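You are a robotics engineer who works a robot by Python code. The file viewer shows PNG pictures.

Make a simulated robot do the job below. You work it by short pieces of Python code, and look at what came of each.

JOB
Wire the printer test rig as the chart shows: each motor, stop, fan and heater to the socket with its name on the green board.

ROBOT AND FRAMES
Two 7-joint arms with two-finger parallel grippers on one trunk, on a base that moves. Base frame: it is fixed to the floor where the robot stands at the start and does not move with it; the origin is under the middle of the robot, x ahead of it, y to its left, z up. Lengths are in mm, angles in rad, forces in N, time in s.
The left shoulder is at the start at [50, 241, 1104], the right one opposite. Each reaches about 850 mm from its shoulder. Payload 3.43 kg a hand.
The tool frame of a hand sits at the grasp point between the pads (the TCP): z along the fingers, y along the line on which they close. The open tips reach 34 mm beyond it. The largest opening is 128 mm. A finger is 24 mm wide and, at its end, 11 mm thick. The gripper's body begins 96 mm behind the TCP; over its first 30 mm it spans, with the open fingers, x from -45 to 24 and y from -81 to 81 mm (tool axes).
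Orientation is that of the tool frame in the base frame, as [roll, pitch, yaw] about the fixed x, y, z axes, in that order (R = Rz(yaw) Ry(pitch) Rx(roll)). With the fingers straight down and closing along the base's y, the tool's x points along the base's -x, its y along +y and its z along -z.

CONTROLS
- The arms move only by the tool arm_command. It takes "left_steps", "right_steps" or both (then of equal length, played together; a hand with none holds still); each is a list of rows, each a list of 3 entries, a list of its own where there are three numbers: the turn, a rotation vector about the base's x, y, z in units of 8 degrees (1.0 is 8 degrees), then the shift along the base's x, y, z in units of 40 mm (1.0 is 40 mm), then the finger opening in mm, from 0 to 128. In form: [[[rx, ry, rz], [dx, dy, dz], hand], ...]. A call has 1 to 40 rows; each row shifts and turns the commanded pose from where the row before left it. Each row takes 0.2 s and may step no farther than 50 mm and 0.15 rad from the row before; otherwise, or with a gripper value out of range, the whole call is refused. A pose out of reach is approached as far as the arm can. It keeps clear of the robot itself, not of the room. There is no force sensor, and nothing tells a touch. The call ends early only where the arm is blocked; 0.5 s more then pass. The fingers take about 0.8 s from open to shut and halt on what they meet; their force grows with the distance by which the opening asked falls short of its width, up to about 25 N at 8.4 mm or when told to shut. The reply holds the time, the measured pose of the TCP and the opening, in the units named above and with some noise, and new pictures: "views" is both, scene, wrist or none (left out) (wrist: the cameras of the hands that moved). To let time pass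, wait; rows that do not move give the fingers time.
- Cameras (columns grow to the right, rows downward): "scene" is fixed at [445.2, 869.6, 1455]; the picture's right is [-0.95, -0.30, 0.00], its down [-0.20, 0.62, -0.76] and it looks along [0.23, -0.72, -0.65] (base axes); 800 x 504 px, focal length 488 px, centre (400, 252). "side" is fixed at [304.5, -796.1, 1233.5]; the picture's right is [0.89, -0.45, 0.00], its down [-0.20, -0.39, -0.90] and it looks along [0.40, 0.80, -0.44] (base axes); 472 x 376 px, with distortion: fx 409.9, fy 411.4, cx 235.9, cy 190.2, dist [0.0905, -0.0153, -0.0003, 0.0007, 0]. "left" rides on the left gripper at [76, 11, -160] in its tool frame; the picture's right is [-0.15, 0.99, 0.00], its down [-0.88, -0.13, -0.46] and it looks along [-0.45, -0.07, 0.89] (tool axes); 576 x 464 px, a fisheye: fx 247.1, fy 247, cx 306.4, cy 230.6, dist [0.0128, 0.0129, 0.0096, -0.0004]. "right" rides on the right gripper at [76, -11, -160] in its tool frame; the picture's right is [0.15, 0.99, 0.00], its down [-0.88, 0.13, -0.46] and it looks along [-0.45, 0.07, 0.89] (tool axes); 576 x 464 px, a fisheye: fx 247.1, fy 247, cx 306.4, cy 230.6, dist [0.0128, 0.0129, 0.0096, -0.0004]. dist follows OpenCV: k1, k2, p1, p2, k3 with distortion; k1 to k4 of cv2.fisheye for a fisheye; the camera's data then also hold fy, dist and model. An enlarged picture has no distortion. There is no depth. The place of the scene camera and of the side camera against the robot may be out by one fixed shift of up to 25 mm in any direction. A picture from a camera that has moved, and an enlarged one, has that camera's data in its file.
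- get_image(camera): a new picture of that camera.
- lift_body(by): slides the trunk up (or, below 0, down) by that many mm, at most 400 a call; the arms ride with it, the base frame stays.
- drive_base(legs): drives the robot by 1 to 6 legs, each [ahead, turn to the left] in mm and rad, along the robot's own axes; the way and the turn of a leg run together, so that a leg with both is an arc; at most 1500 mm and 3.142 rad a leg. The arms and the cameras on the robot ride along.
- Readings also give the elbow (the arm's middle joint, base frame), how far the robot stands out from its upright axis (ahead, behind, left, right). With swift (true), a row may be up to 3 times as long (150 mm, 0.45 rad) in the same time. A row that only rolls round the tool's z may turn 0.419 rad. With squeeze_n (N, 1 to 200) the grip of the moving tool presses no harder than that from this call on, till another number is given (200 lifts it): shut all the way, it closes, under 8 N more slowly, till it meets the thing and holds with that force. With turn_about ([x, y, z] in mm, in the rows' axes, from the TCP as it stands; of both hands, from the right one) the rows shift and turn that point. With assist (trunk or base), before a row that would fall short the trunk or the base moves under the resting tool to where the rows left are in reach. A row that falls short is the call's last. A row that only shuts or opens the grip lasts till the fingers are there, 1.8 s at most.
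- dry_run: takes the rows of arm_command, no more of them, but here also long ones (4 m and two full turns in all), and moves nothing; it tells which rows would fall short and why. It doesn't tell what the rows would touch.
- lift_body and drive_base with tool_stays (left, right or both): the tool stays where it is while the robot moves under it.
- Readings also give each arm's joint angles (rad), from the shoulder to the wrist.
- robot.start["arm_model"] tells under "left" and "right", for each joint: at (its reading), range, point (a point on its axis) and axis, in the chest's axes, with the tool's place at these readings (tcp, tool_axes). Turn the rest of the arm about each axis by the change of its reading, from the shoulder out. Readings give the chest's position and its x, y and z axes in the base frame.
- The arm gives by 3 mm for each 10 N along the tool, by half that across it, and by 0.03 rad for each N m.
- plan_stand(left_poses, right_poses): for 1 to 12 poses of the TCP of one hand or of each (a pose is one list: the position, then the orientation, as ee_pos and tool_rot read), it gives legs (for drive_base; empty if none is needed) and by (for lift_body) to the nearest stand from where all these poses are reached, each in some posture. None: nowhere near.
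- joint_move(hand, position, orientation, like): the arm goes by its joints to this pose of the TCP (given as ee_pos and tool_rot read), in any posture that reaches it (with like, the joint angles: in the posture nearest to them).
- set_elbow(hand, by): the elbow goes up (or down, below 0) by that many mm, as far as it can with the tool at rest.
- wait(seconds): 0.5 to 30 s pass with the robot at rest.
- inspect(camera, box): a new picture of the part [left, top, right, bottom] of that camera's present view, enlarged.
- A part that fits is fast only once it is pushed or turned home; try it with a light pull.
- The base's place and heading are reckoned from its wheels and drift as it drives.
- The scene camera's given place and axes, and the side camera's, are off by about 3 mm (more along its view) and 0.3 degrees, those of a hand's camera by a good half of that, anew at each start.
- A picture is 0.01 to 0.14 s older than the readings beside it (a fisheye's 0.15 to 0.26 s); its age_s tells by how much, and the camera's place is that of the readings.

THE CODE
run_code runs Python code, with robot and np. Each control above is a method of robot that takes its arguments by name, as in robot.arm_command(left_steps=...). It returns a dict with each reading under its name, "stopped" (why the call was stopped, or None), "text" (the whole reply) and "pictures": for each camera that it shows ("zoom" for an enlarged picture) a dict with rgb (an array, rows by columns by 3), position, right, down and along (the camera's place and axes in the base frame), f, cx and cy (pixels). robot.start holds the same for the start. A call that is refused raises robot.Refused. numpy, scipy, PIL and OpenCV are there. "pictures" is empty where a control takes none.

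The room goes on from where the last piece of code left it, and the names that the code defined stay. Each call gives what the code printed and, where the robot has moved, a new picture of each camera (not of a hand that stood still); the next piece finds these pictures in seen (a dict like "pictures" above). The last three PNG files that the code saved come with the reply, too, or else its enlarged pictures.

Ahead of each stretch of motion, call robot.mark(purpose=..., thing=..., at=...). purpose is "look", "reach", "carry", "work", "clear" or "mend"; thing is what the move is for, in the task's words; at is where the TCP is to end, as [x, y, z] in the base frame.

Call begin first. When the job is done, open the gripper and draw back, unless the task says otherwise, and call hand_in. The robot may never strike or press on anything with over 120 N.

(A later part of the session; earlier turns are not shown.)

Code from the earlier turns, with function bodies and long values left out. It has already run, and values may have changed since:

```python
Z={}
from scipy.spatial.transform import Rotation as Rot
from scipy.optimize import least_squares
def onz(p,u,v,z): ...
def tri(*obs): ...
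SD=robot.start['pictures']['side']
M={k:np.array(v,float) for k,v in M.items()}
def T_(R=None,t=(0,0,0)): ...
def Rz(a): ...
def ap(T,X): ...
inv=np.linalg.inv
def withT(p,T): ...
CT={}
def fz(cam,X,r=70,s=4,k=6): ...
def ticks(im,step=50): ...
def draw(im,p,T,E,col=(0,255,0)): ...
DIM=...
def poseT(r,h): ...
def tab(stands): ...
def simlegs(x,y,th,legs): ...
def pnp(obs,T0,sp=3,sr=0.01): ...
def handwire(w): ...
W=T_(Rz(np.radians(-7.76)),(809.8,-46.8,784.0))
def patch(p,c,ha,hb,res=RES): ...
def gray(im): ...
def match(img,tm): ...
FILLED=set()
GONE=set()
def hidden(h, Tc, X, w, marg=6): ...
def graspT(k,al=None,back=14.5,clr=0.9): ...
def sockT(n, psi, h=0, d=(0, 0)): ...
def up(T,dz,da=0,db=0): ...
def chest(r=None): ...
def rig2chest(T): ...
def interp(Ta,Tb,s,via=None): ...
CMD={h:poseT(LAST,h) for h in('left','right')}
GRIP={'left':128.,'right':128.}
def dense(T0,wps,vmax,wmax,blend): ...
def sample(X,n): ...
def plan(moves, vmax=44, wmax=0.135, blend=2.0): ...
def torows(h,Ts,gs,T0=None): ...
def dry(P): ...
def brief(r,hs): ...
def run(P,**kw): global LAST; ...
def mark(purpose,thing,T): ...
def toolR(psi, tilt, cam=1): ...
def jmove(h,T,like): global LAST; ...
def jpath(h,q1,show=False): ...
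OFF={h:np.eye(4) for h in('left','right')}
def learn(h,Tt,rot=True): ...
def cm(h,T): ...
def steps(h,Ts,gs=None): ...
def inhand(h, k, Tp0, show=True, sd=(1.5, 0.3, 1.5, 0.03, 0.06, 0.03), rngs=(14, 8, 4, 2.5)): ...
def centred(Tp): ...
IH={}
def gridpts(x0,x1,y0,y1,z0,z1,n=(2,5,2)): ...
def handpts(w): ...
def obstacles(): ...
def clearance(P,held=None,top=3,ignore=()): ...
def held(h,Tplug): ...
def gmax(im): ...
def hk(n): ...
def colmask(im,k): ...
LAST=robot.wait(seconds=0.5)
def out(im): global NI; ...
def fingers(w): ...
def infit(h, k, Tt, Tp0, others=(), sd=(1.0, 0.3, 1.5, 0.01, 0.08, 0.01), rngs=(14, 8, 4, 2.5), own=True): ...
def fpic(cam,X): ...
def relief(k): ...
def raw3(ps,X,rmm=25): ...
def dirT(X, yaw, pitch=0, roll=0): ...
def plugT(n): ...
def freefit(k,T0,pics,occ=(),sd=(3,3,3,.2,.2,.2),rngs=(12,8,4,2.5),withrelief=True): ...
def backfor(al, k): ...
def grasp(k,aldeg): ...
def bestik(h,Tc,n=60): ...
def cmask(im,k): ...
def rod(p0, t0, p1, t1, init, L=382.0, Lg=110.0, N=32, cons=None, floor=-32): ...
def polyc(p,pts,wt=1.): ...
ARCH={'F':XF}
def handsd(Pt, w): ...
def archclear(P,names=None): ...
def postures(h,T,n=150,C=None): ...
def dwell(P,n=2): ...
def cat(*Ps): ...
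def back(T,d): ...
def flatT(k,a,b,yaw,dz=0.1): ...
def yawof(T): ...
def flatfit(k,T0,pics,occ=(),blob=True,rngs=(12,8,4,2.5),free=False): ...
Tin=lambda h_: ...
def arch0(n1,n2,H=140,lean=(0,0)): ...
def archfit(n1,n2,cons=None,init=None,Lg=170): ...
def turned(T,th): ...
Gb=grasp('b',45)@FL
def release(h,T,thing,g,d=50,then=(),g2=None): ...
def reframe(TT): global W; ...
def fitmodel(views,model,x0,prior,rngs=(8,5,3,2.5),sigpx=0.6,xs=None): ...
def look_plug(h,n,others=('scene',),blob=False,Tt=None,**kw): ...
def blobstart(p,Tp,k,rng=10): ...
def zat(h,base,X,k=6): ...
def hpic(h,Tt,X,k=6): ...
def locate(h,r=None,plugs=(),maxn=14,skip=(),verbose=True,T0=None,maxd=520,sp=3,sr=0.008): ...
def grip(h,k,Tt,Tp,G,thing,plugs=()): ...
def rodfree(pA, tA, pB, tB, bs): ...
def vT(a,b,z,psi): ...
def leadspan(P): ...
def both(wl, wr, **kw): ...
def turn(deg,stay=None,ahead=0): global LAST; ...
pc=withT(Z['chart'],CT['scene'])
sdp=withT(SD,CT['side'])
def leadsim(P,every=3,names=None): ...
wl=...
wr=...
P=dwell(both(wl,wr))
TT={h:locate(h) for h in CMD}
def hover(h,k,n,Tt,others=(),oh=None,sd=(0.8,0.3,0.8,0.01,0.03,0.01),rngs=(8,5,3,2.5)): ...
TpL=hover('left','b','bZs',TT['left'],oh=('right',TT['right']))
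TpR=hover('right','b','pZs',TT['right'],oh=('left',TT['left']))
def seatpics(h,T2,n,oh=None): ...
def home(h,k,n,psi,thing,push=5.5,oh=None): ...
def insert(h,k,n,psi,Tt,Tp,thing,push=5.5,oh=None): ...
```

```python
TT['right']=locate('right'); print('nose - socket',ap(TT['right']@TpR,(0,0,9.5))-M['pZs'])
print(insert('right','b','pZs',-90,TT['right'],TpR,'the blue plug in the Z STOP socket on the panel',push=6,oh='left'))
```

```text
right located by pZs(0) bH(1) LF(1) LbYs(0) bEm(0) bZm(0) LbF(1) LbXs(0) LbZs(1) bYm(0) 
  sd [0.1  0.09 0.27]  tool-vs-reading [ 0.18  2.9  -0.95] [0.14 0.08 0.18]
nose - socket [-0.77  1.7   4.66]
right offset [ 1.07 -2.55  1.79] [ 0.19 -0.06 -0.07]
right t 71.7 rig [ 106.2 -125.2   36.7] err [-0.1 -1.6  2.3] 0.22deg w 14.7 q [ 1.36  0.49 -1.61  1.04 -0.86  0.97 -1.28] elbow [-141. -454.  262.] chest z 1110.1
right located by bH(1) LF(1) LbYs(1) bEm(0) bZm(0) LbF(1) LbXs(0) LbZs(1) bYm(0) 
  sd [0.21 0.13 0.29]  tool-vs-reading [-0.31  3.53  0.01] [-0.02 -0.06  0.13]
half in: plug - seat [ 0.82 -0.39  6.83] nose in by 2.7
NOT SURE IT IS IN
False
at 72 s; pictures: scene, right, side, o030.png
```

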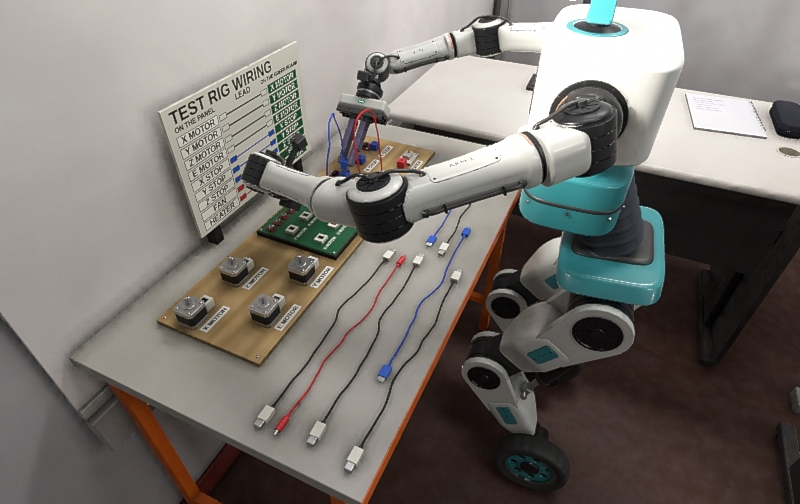

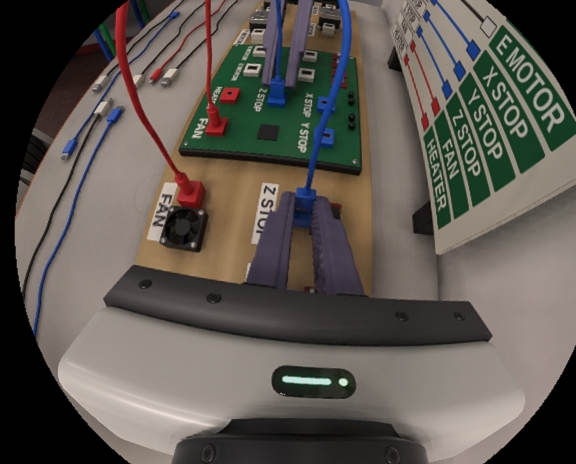

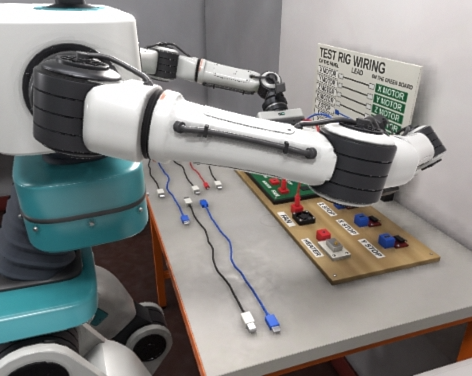

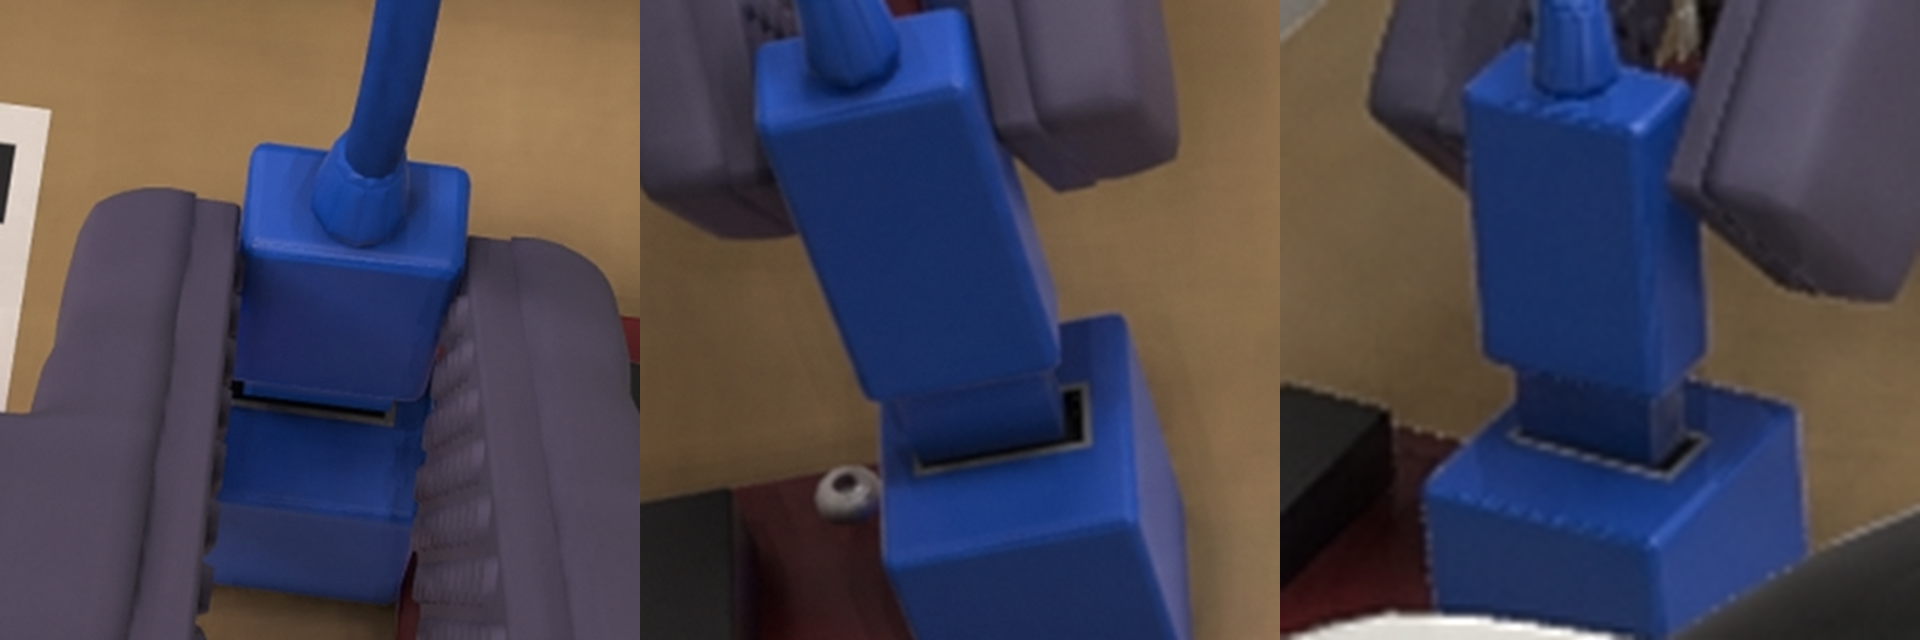

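```python
OFF['right'][:2,3]-=np.array([0.82,-0.39])*0.8
print(home('right','b','pZs',-90,'the blue plug in the Z STOP socket on the panel',push=6.5,oh='left'))
def insert(h,k,n,psi,Tt,Tp,thing,push=6.5,oh=None):
    IH[h]=Tp; learn(h,Tt); Tin=lambda x:held(h,sockT(n,psi,x)); nl=DIM[k]['nl']
    mark('work','press home '+thing,Tin(0))
    r=run(steps(h,[Tin(x) for x in(nl+2.5,nl+1,nl-2,nl-4.5,nl-6,nl-6,nl-6)]))
    T1=locate(h); d=(T1@Tp)[:3,3]-M[n]; print('half in: plug - seat',d,'nose in by %.1f'%(nl-d[2]))
    if nl-d[2]<2.2 or np.hypot(*d[:2])>1.3:
        print('NOT SURE IT IS IN'); seatpics(h,T1,n,oh); insert.d=d; return False
    OFF[h][:2,3]-=d[:2]*0.8
    return home(h,k,n,psi,thing,push,oh)
```

```text
right t 72.8 rig [ 104.9 -126.2   31.1] err [-0.9 -2.8  5.7] 0.37deg w 14.7 q [ 1.34  0.49 -1.61  1.03 -0.85  0.97 -1.3 ] elbow [-140. -454.  258.] chest z 1110.1
right t 73.7 rig [ 105.8 -125.1   30.6] err [ 0.1 -1.8 -2.8] 0.63deg w 14.7 q [ 1.35  0.49 -1.62  1.05 -0.87  0.96 -1.28] elbow [-143. -451.  263.] chest z 1108.6
right located by bH(0) LF(1) LbYs(1) bEm(1) bZm(0) LbF(1) LbXs(1) LbZs(1) bYm(0) 
  sd [0.21 0.13 0.28]  tool-vs-reading [-0.23  3.92 -0.81] [0.14 0.04 0.12]
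under pull: plug - seat [ 0.36 -0.2  -0.44]
True
at 74 s; pictures: scene, right, side, o031.png
```

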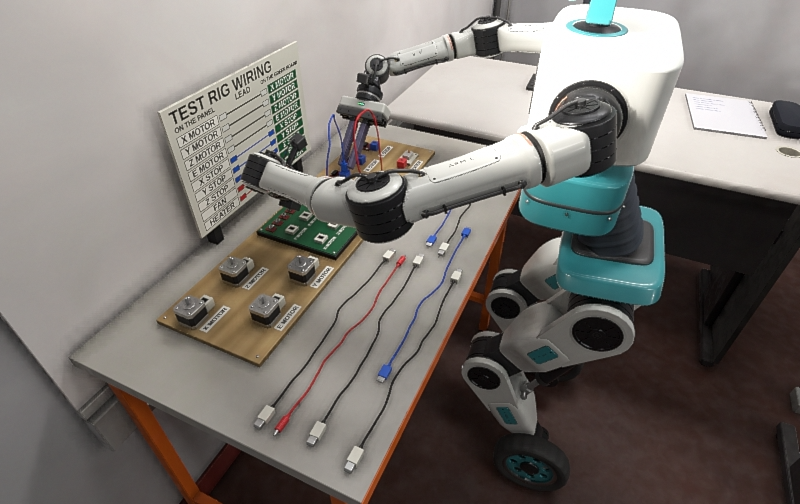

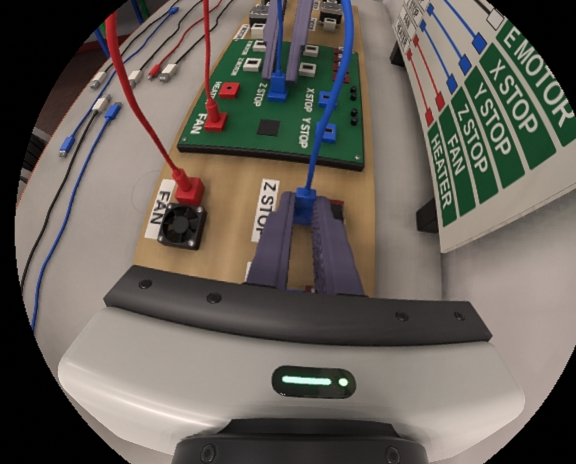

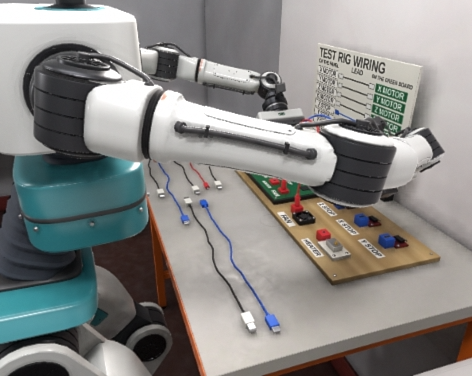

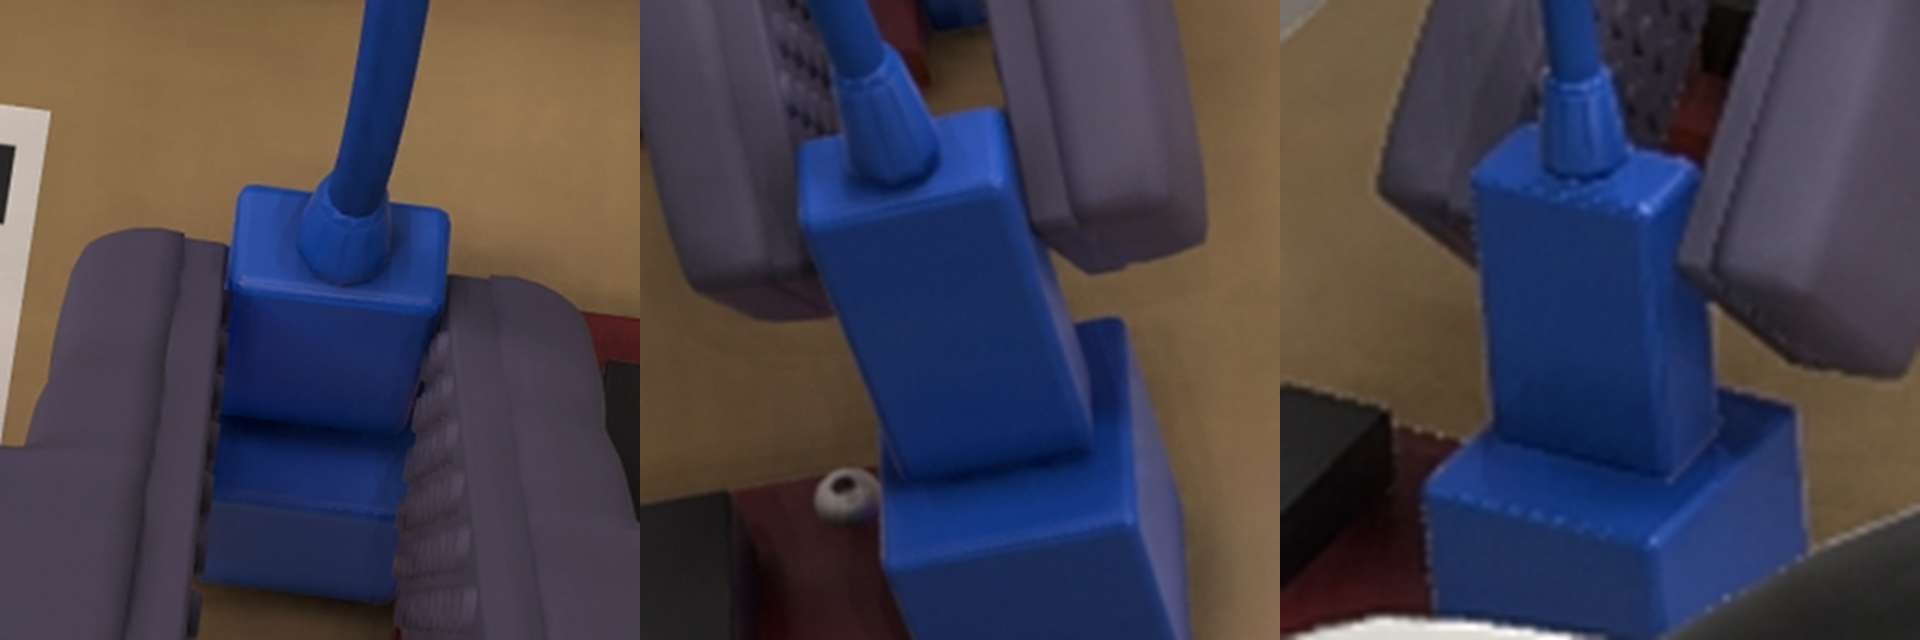

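```python
def refix():
    TT={h:locate(h,verbose=False) for h in CMD}
    global W
    def res(x):
        Wn=W@T_(Rz(x[2]),(x[0],x[1],0)); r=[]
        for h,T in TT.items():
            A=inv(Wn)@poseT(LAST,h); r+=list((A[:2,3]-T[:2,3])/1.0)+[Rot.from_matrix(A[:3,:3]@T[:3,:3].T).as_rotvec()[2]/0.003]
        return r
    x=least_squares(res,np.zeros(3),x_scale=[1,1,.002]).x; Wn=W@T_(Rz(x[2]),(x[0],x[1],0)); print('frame change',x[:2],np.degrees(x[2])); return Wn,TT
ARCH['Zs']=archfit('bZs','pZs')
A={h:steps(h,[held(h,sockT(n,psi))]*2,[0,27])[h] for h,n,psi in(('left','bZs',90),('right','pZs',-90))}
Wn,TT=refix(); W=Wn; OFF={h:T_(None,(0,0,0.5)) for h in CMD}
def after(A,moves,**kw):
    c0,g0=dict(CMD),dict(GRIP)
    for h in A: CMD[h]=A[h][0][-1]; GRIP[h]=A[h][1][-1]
    try: B=plan(moves,**kw)
    finally: CMD.update(c0); GRIP.update(g0)
    return B
TgL=plugT('B3L')@Gb; TgR=plugT('B3R')@Gb
NL=inv(W)@A['left'][0][-1]; NR=inv(W)@A['right'][0][-1]
HovL=T_(toolR(90,0),(-190,70,110))
B=dwell(after(A,{'left':dict(w=[back(NL,55),T_(toolR(90,25),(-60,150,120)),HovL],g=24),'right':dict(w=[back(NR,55),T_(toolR(-90,25),(0,-290,115)),up(TgR,75),cm('right',up(TgR,20))],g=24)}))
P=cat(A,B); t=dry(P); clearance(B); archclear(B)
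HoldR=dirT((-194,-361,-17),-90,52)@Gb
C=after(B,{'right':dict(w=[TgR,up(TgR,12),HoldR]),'left':dict(w=[up(TgL,75),TgL],delay=8)}); dry(cat(A,B,C)); clearance(C)
```

```text
frame change [ 0.37 -3.81] -0.22106455277326378
rows 22 | every row is in reach
clearance {'l body': (83.5, 'motor pYm', 0), 'l cam': (127.5, 'chart', 0), 'l wrist': (106.1, 'shaft pYm', 0), 'l fing': (4.0, 'plug bZs', 0), 'r body': (44.1, 'chart', 0), 'r cam': (82.7, 'table', 17), 'r wrist': (71.1, 'chart', 0), 'r fing': (3.4, 'plug pZs', 0)}
  between hands 111
near arches {('l', 'Zs', 'fing'): (14, 0), ('r', 'Zs', 'fing'): (13, 0)}
rows 40 | every row is in reach
clearance {'r body': (97.9, 'table', 0), 'r cam': (78.0, 'table', 0), 'r wrist': (132.6, 'table', 0), 'r fing': (11.8, 'table', 1), 'l body': (82.9, 'table', 17), 'l cam': (63.2, 'table', 17), 'l wrist': (117.8, 'table', 17), 'l fing': (0.3, 'table', 17)}
  between hands 83
at 74 s; pictures: scene, side, 593_zoom.png, 594_zoom.png, 595_zoom.png
```

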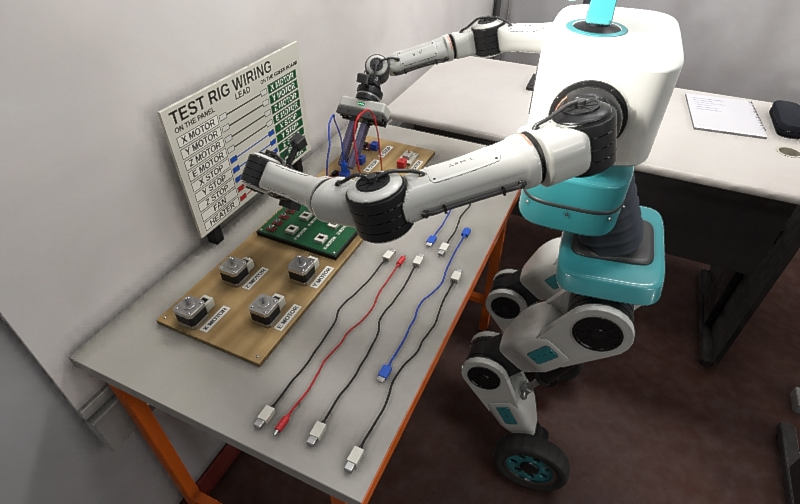

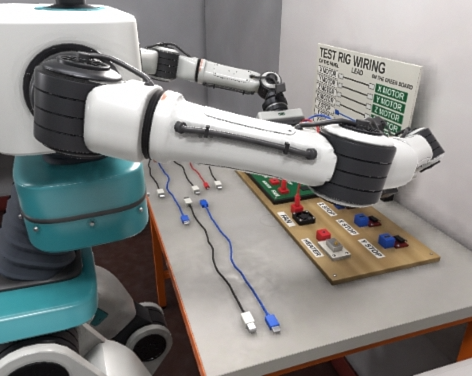

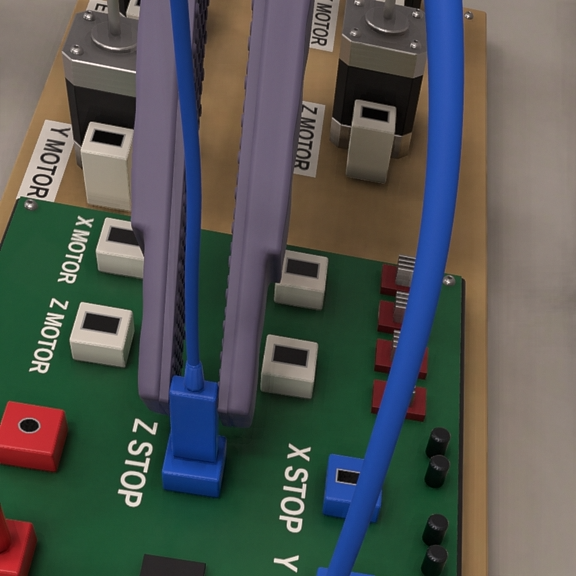

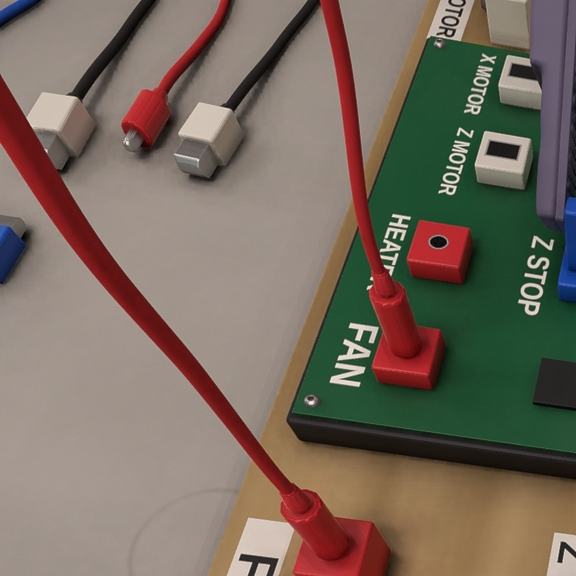

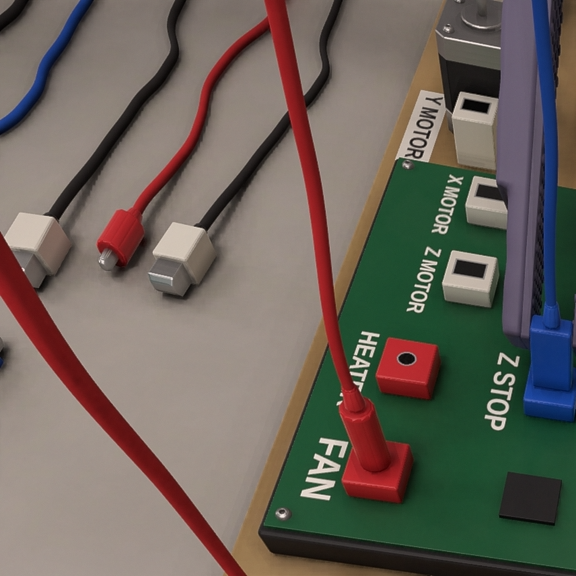

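```python
mark('clear','blue plugs seated in the Z STOP sockets',back(NL,55)); run(A)
mark('reach','right plug of the blue lead for the Y STOP',TgR); run(B)
Tt,Tp=look_plug('right','B3R',others=('side',),plugs=['K4R'])
```

```text
left t 74.8 rig [60.2 84.9 33.8] err [-0.3 -1.5 -0.2] 0.34deg w 26.9 q [ 1.3   0.68 -1.51  1.08 -0.87  1.19 -1.48] elbow [-220.  335.  259.] chest z 1108.7
right t 74.8 rig [ 106.  -118.5   32. ] err [0.5 0.5 0.1] 0.16deg w 26.7 q [ 1.35  0.49 -1.61  1.04 -0.86  0.96 -1.29] elbow [-141. -451.  261.] chest z 1108.7
left t 78.8 rig [-189.4   68.   110.7] err [ 0.3 -2.1  0.7] 0.34deg w 23.7 q [ 1.83  0.79 -1.75  2.34 -1.44  1.45 -0.11] elbow [-242.  362.  379.] chest z 1107.4
right t 78.8 rig [-195.5 -353.4   19.5] err [-1.8 -0.5  0.1] 0.17deg w 23.8 q [ 1.74  0.37 -2.28  2.21 -1.59  1.72  0.3 ] elbow [-126. -418.  360.] chest z 1107.4
right located by K4R(0) 
  sd [0.6  2.57 1.55]  tool-vs-reading [ 1.01  0.18 -0.58] [ 0.01 -0.03  0.  ]
plug at [-193.87 -387.13  -29.77] yaw -89.9 pitch -0.8 roll -0.1
moved by [ 0.15 -0.06  0.03]
at 79 s; pictures: scene, right, left, side, o032.png
```

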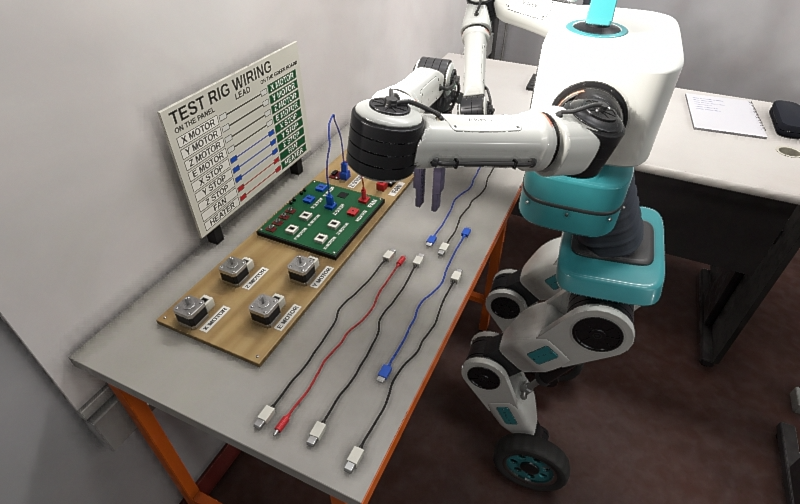

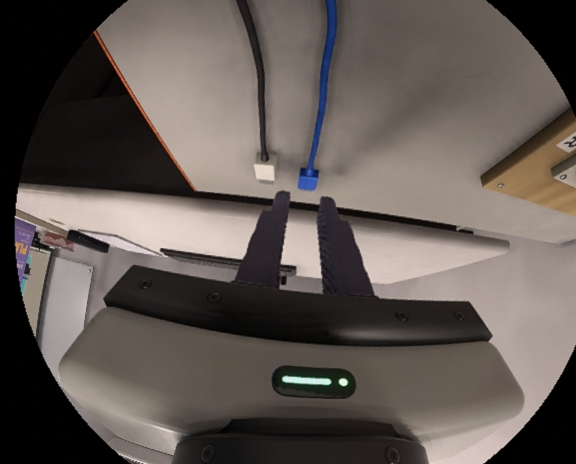

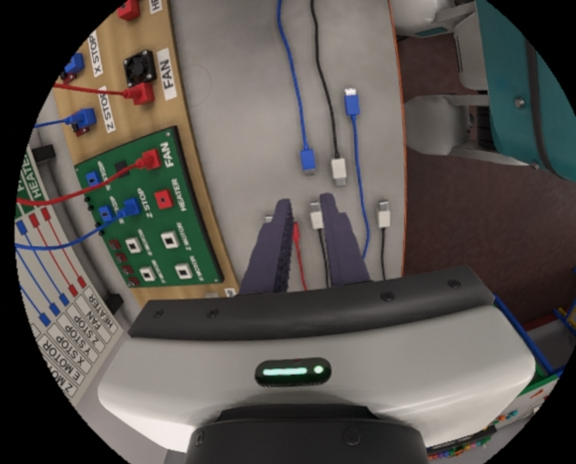

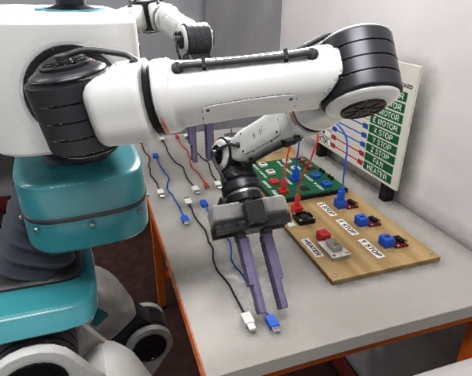

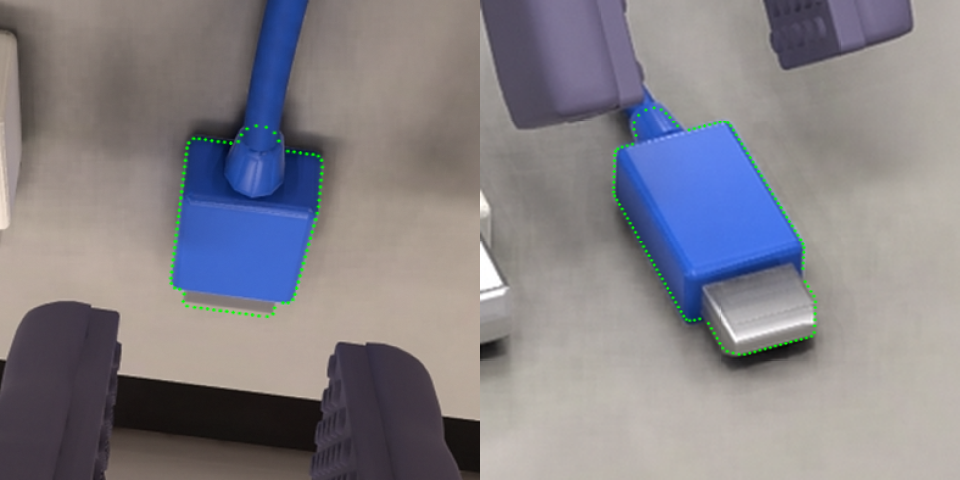

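```python
Tt=locate('right',plugs=['K4R','B3R'],sp=1.5,sr=0.004)
def fingercheck(h,Tt,cams=('side','scene'),r=100,s=4):
    qs=[fz(c,ap(Tt,(0,0,26)),r,s) for c in cams]; out(ticks(np.hstack([draw(q['rgb'].copy(),q,Tt,handwire(LAST[h+'_gripper_width'])) for q in qs]))); return qs
qs=fingercheck('right',Tt,('side',),120,5)
```

```text
right located by K4R(0) B3R(0) 
  sd [0.26 0.99 0.59]  tool-vs-reading [ 0.92 -0.07 -0.69] [-0.   -0.04 -0.02]
at 79 s; pictures: o033.png
```

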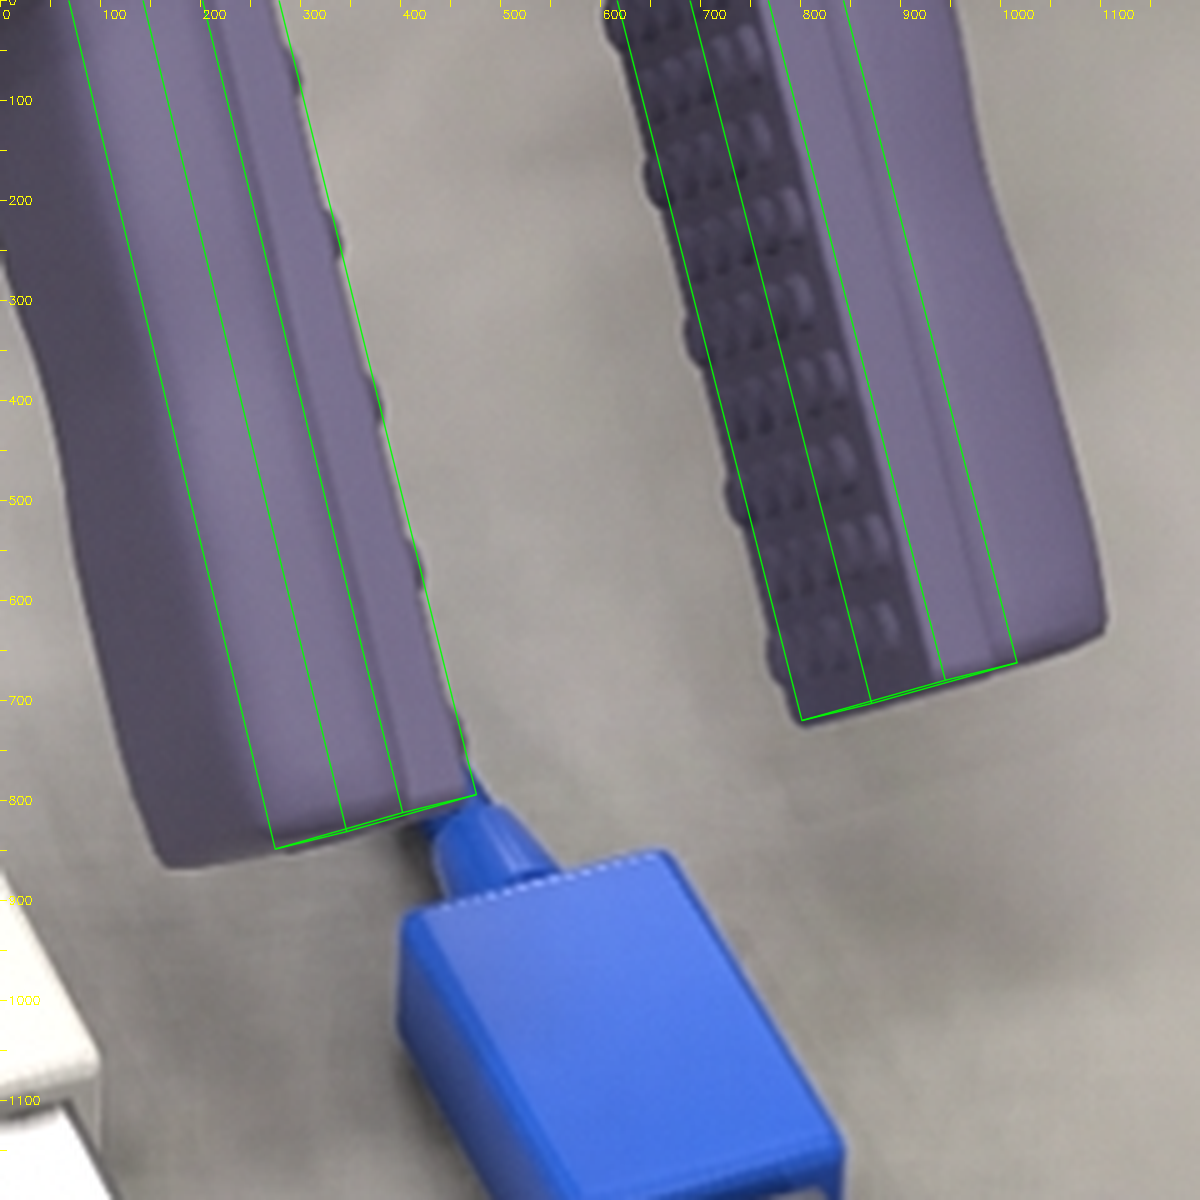

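```python
Tp=flatT('b',Tp[0,3],Tp[1,3],yawof(Tp),0.25)
TT['right']=grip('right','b',Tt,Tp,Gb,'right plug of the blue lead for the Y STOP',plugs=['K4R']); GONE.add('B3R')
assert 14<LAST['right_gripper_width']<16.5
HoldR=held('right',dirT((-194,-362,-17),-90,52))
P=dwell(plan({'right':dict(w=[cm('right',up(TT['right'],12,0,2)),cm('right',HoldR)],g=0),'left':dict(w=[cm('left',up(TgL,75)),cm('left',up(TgL,20))],g=24,delay=3)}))
t=dry(P); clearance(P,{'right':'b'}); archclear(P); assert 'every row' in t
mark('reach','left plug of the blue lead for the Y STOP',TgL); run(P)
Tt,Tp=look_plug('left','B3L',others=('scene',),plugs=['K4L','K1R','R1R','K2R'],blob=True)
```

```text
right offset [0.8  0.83 0.62] [0.12 0.14 0.08]
right t 80.5 rig [-192.2 -352.5   -1.2] err [ 0.9 -0.4 -1.2] 0.30deg w 14.7 q [ 1.69  0.36 -2.3   2.18 -1.64  1.7   0.29] elbow [-124. -416.  346.] chest z 1107.3
right located by K4R(0) 
  sd [0.3  1.34 0.69]  tool-vs-reading [-1.24 -0.28 -0.21] [-0.13 -0.2  -0.38]
tool - wanted [ 0.5   0.31 -0.79]
in hand: change [0.29 0.15 0.27] [-0.17  0.6   0.12] sd [0.23 0.14 0.48 0.44 0.31 0.43]
vs nominal [1.24 0.19 0.58]
rows 15 | every row is in reach
clearance {'r body': (90.0, 'table', 0), 'r cam': (72.3, 'table', 0), 'r wrist': (126.6, 'table', 0), 'r fing': (5.3, 'table', 0), 'r plug': (5.5, 'table', 0), 'l body': (103.4, 'table', 14), 'l cam': (83.7, 'table', 14), 'l wrist': (138.3, 'table', 14), 'l fing': (20.8, 'table', 12)}
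  between hands 82
near arches {}
right t 83.6 rig [-192.4 -364.2   27.3] err [ 0.4 -2.  -0.8] 0.24deg w 14.7 q [ 1.87  1.46 -2.15  2.45 -1.71  1.25 -0.53] elbow [-350. -638.  327.] chest z 1106.6
left t 83.6 rig [-192.1   22.5   19.2] err [ 1.1  0.5 -0.3] 0.14deg w 23.7 q [ 1.73 -0.16 -2.15  1.79 -1.35  1.72  0.22] elbow [-151.   92.  360.] chest z 1106.6
left located by bH(1) LbF(0) LbH(1) LbZm(0) LbEm(0) K4L(1) K1R(3) K2R(1) 
  sd [0.21 0.23 0.19]  tool-vs-reading [-0.7  -0.86 -0.18] [-0.04 -0.23 -0.09]
plug at [-193.13   56.37  -29.72] yaw 89.4 pitch -0.5 roll 0.1
moved by [0.09 0.29 0.15]
at 84 s; pictures: scene, right, left, side, o034.png, o035.png
```

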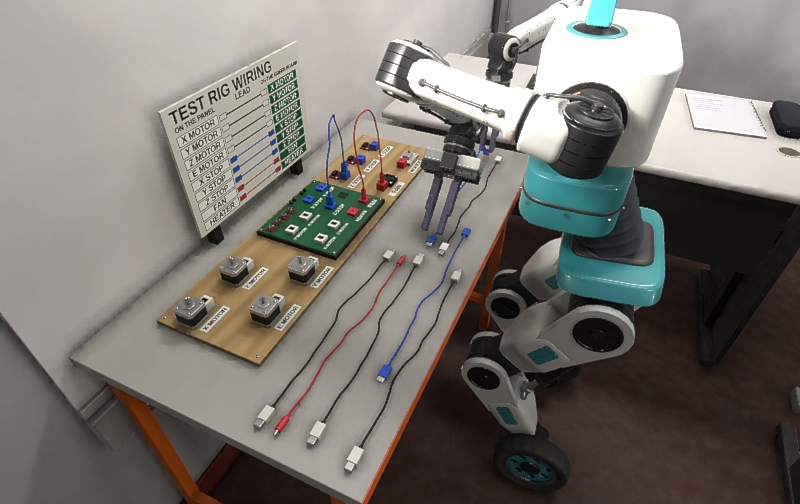

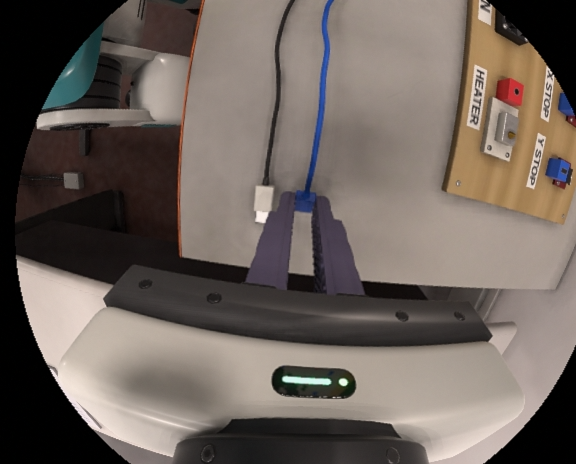

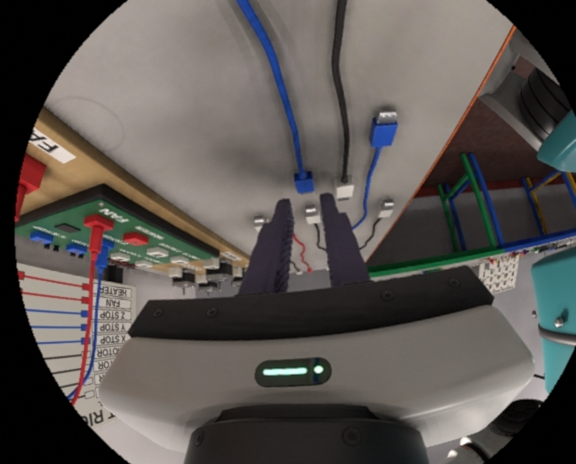

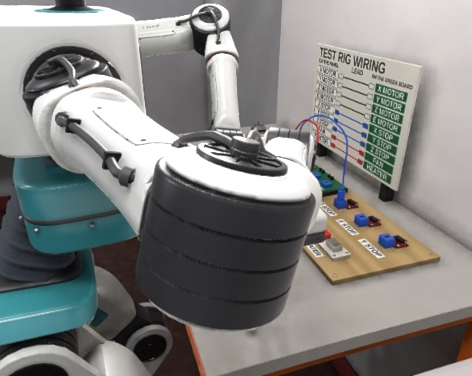

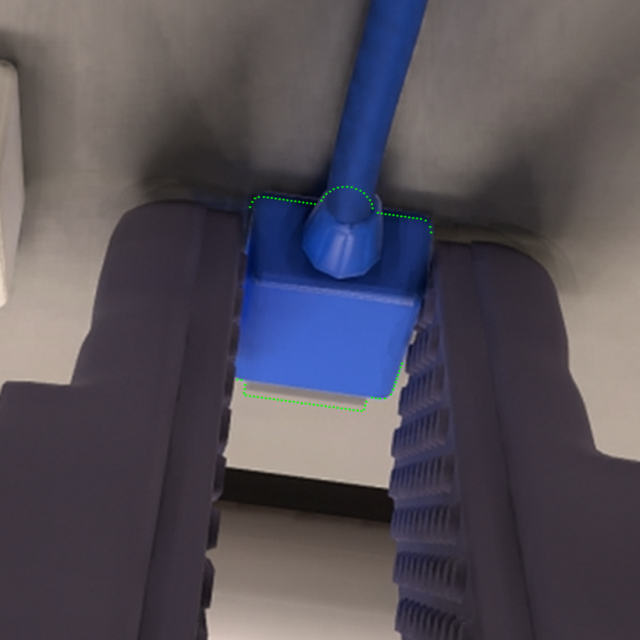

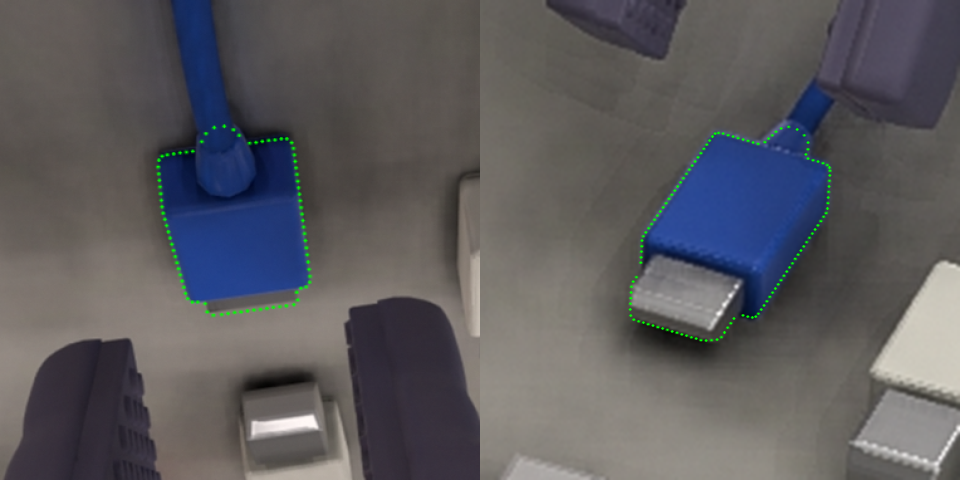

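```python
import inspect as _i
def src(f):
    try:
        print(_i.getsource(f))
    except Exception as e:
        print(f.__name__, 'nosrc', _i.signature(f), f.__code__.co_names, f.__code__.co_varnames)
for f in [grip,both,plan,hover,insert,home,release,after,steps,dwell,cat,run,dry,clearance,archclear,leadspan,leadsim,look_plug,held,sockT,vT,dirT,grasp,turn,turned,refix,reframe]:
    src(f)
print(FILLED,GONE,ARCH.keys() if hasattr(ARCH,'keys') else ARCH)
print(np.round(Tp,2)); print(np.round(Tt,2))
```

```text
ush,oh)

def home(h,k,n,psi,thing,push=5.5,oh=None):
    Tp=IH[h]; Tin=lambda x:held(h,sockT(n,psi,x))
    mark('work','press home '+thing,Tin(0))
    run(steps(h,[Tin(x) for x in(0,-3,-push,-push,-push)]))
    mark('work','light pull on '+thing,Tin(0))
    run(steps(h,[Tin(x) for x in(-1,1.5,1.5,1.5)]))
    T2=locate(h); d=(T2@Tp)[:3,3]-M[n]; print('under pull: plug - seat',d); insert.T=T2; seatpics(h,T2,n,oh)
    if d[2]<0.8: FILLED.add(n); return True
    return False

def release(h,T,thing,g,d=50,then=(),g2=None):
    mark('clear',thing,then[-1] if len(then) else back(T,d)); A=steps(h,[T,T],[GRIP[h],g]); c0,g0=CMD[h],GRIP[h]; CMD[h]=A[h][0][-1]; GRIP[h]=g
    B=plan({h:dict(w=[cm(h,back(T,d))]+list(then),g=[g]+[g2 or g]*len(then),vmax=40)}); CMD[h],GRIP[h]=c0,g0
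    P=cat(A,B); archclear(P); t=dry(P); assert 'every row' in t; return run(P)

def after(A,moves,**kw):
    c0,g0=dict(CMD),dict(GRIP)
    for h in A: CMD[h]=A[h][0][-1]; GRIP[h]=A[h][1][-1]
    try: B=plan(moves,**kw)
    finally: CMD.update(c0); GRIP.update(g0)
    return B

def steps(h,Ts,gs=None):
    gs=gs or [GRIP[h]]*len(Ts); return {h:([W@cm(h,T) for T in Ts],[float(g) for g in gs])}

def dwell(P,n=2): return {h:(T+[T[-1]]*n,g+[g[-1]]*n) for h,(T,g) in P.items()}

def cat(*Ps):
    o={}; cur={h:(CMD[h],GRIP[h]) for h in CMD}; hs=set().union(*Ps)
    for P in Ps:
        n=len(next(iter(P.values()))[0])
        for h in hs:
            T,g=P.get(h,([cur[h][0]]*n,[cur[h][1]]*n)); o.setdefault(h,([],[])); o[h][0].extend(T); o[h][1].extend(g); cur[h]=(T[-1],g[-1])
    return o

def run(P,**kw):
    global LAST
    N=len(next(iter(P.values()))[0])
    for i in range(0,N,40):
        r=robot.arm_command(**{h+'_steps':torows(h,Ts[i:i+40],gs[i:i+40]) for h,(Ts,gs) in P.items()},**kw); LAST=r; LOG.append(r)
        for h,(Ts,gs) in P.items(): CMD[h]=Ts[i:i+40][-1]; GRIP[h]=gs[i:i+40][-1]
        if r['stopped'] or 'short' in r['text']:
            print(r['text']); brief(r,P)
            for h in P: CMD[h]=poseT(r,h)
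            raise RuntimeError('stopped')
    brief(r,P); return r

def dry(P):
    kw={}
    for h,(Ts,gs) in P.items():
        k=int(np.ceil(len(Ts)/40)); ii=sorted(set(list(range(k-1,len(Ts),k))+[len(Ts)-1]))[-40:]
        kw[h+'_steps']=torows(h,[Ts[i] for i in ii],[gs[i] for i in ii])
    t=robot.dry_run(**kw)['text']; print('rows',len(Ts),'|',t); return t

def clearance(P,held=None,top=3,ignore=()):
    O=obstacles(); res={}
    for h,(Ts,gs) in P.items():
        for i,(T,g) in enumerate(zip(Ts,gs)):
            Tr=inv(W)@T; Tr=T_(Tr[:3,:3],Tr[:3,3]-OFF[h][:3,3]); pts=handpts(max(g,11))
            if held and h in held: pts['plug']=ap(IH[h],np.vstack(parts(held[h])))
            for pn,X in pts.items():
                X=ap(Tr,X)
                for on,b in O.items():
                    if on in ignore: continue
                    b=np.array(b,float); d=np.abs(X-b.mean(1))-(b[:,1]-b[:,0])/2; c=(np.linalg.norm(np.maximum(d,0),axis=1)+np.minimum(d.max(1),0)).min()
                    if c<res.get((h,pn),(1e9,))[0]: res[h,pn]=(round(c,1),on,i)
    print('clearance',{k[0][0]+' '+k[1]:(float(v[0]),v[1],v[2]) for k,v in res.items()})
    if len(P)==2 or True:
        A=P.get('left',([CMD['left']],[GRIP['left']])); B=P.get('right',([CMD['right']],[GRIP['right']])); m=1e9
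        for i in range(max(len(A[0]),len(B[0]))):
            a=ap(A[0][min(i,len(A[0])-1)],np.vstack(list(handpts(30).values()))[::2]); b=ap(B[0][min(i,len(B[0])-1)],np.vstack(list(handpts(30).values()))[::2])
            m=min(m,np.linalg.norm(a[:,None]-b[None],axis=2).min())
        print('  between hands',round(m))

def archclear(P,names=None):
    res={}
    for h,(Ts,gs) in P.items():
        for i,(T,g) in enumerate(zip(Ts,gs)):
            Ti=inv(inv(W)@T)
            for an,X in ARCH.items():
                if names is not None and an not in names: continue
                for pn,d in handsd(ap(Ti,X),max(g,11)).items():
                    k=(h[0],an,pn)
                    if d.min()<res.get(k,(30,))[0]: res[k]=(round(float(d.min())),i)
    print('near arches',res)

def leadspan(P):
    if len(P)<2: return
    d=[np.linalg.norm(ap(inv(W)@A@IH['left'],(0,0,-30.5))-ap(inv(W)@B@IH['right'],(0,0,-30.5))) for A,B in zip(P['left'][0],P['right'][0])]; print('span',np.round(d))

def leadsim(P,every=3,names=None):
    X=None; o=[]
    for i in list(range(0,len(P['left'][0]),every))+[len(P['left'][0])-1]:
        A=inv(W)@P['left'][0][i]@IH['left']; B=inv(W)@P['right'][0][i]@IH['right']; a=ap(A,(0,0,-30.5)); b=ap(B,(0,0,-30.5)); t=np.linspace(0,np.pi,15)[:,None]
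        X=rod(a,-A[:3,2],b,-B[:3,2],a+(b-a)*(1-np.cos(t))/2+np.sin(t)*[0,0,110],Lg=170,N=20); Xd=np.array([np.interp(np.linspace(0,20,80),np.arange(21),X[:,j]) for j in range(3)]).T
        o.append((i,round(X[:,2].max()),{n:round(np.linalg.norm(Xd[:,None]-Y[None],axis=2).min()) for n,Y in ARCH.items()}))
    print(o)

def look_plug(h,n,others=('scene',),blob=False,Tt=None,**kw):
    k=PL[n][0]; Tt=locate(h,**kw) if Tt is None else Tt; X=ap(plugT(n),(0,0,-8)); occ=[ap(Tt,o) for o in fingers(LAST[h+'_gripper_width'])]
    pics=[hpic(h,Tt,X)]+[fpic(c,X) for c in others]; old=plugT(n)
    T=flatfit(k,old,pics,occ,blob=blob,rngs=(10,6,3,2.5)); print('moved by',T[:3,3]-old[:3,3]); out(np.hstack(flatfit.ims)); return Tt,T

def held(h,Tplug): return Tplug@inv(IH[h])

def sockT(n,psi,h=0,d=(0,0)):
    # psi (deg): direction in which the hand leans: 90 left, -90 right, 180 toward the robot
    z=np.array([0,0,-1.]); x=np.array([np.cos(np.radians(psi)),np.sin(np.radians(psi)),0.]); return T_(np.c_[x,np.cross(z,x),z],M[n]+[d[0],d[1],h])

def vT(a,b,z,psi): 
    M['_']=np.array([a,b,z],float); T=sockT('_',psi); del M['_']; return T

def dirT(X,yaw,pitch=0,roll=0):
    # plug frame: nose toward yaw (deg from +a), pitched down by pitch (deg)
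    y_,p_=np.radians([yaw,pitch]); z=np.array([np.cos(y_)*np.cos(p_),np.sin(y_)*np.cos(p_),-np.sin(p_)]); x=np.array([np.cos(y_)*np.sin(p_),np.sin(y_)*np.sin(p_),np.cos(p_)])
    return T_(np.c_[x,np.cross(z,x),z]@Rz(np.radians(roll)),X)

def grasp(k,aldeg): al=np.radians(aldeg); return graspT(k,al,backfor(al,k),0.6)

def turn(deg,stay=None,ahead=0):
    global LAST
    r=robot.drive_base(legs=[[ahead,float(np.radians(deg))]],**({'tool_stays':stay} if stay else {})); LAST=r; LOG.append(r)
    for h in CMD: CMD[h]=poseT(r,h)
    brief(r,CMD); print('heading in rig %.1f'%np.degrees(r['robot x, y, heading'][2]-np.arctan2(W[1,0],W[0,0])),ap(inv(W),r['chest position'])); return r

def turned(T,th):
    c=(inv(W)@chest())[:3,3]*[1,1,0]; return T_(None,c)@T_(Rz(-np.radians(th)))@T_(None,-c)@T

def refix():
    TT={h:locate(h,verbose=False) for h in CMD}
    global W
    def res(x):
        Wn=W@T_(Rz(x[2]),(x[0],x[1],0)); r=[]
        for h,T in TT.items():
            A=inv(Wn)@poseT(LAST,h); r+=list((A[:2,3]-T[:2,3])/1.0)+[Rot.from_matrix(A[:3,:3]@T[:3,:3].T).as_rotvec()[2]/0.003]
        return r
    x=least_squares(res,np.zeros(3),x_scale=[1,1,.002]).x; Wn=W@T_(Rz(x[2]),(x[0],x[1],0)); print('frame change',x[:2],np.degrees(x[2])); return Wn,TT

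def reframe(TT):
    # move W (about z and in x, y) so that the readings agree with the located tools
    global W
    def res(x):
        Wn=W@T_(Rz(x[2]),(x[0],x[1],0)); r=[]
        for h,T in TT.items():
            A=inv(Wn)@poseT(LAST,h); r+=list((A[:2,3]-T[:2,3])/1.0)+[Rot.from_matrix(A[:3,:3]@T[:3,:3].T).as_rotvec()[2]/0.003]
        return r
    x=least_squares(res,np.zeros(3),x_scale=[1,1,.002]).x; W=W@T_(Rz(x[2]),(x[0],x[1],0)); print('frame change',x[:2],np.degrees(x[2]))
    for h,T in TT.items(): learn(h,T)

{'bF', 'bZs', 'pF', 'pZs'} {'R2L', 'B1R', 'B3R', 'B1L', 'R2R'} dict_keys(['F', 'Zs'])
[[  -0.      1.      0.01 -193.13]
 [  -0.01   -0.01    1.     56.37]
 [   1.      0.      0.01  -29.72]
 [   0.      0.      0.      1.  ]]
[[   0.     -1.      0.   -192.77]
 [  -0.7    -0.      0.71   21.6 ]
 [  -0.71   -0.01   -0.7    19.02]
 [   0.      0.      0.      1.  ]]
at 84 s; pictures: none, as the robot has not moved
```

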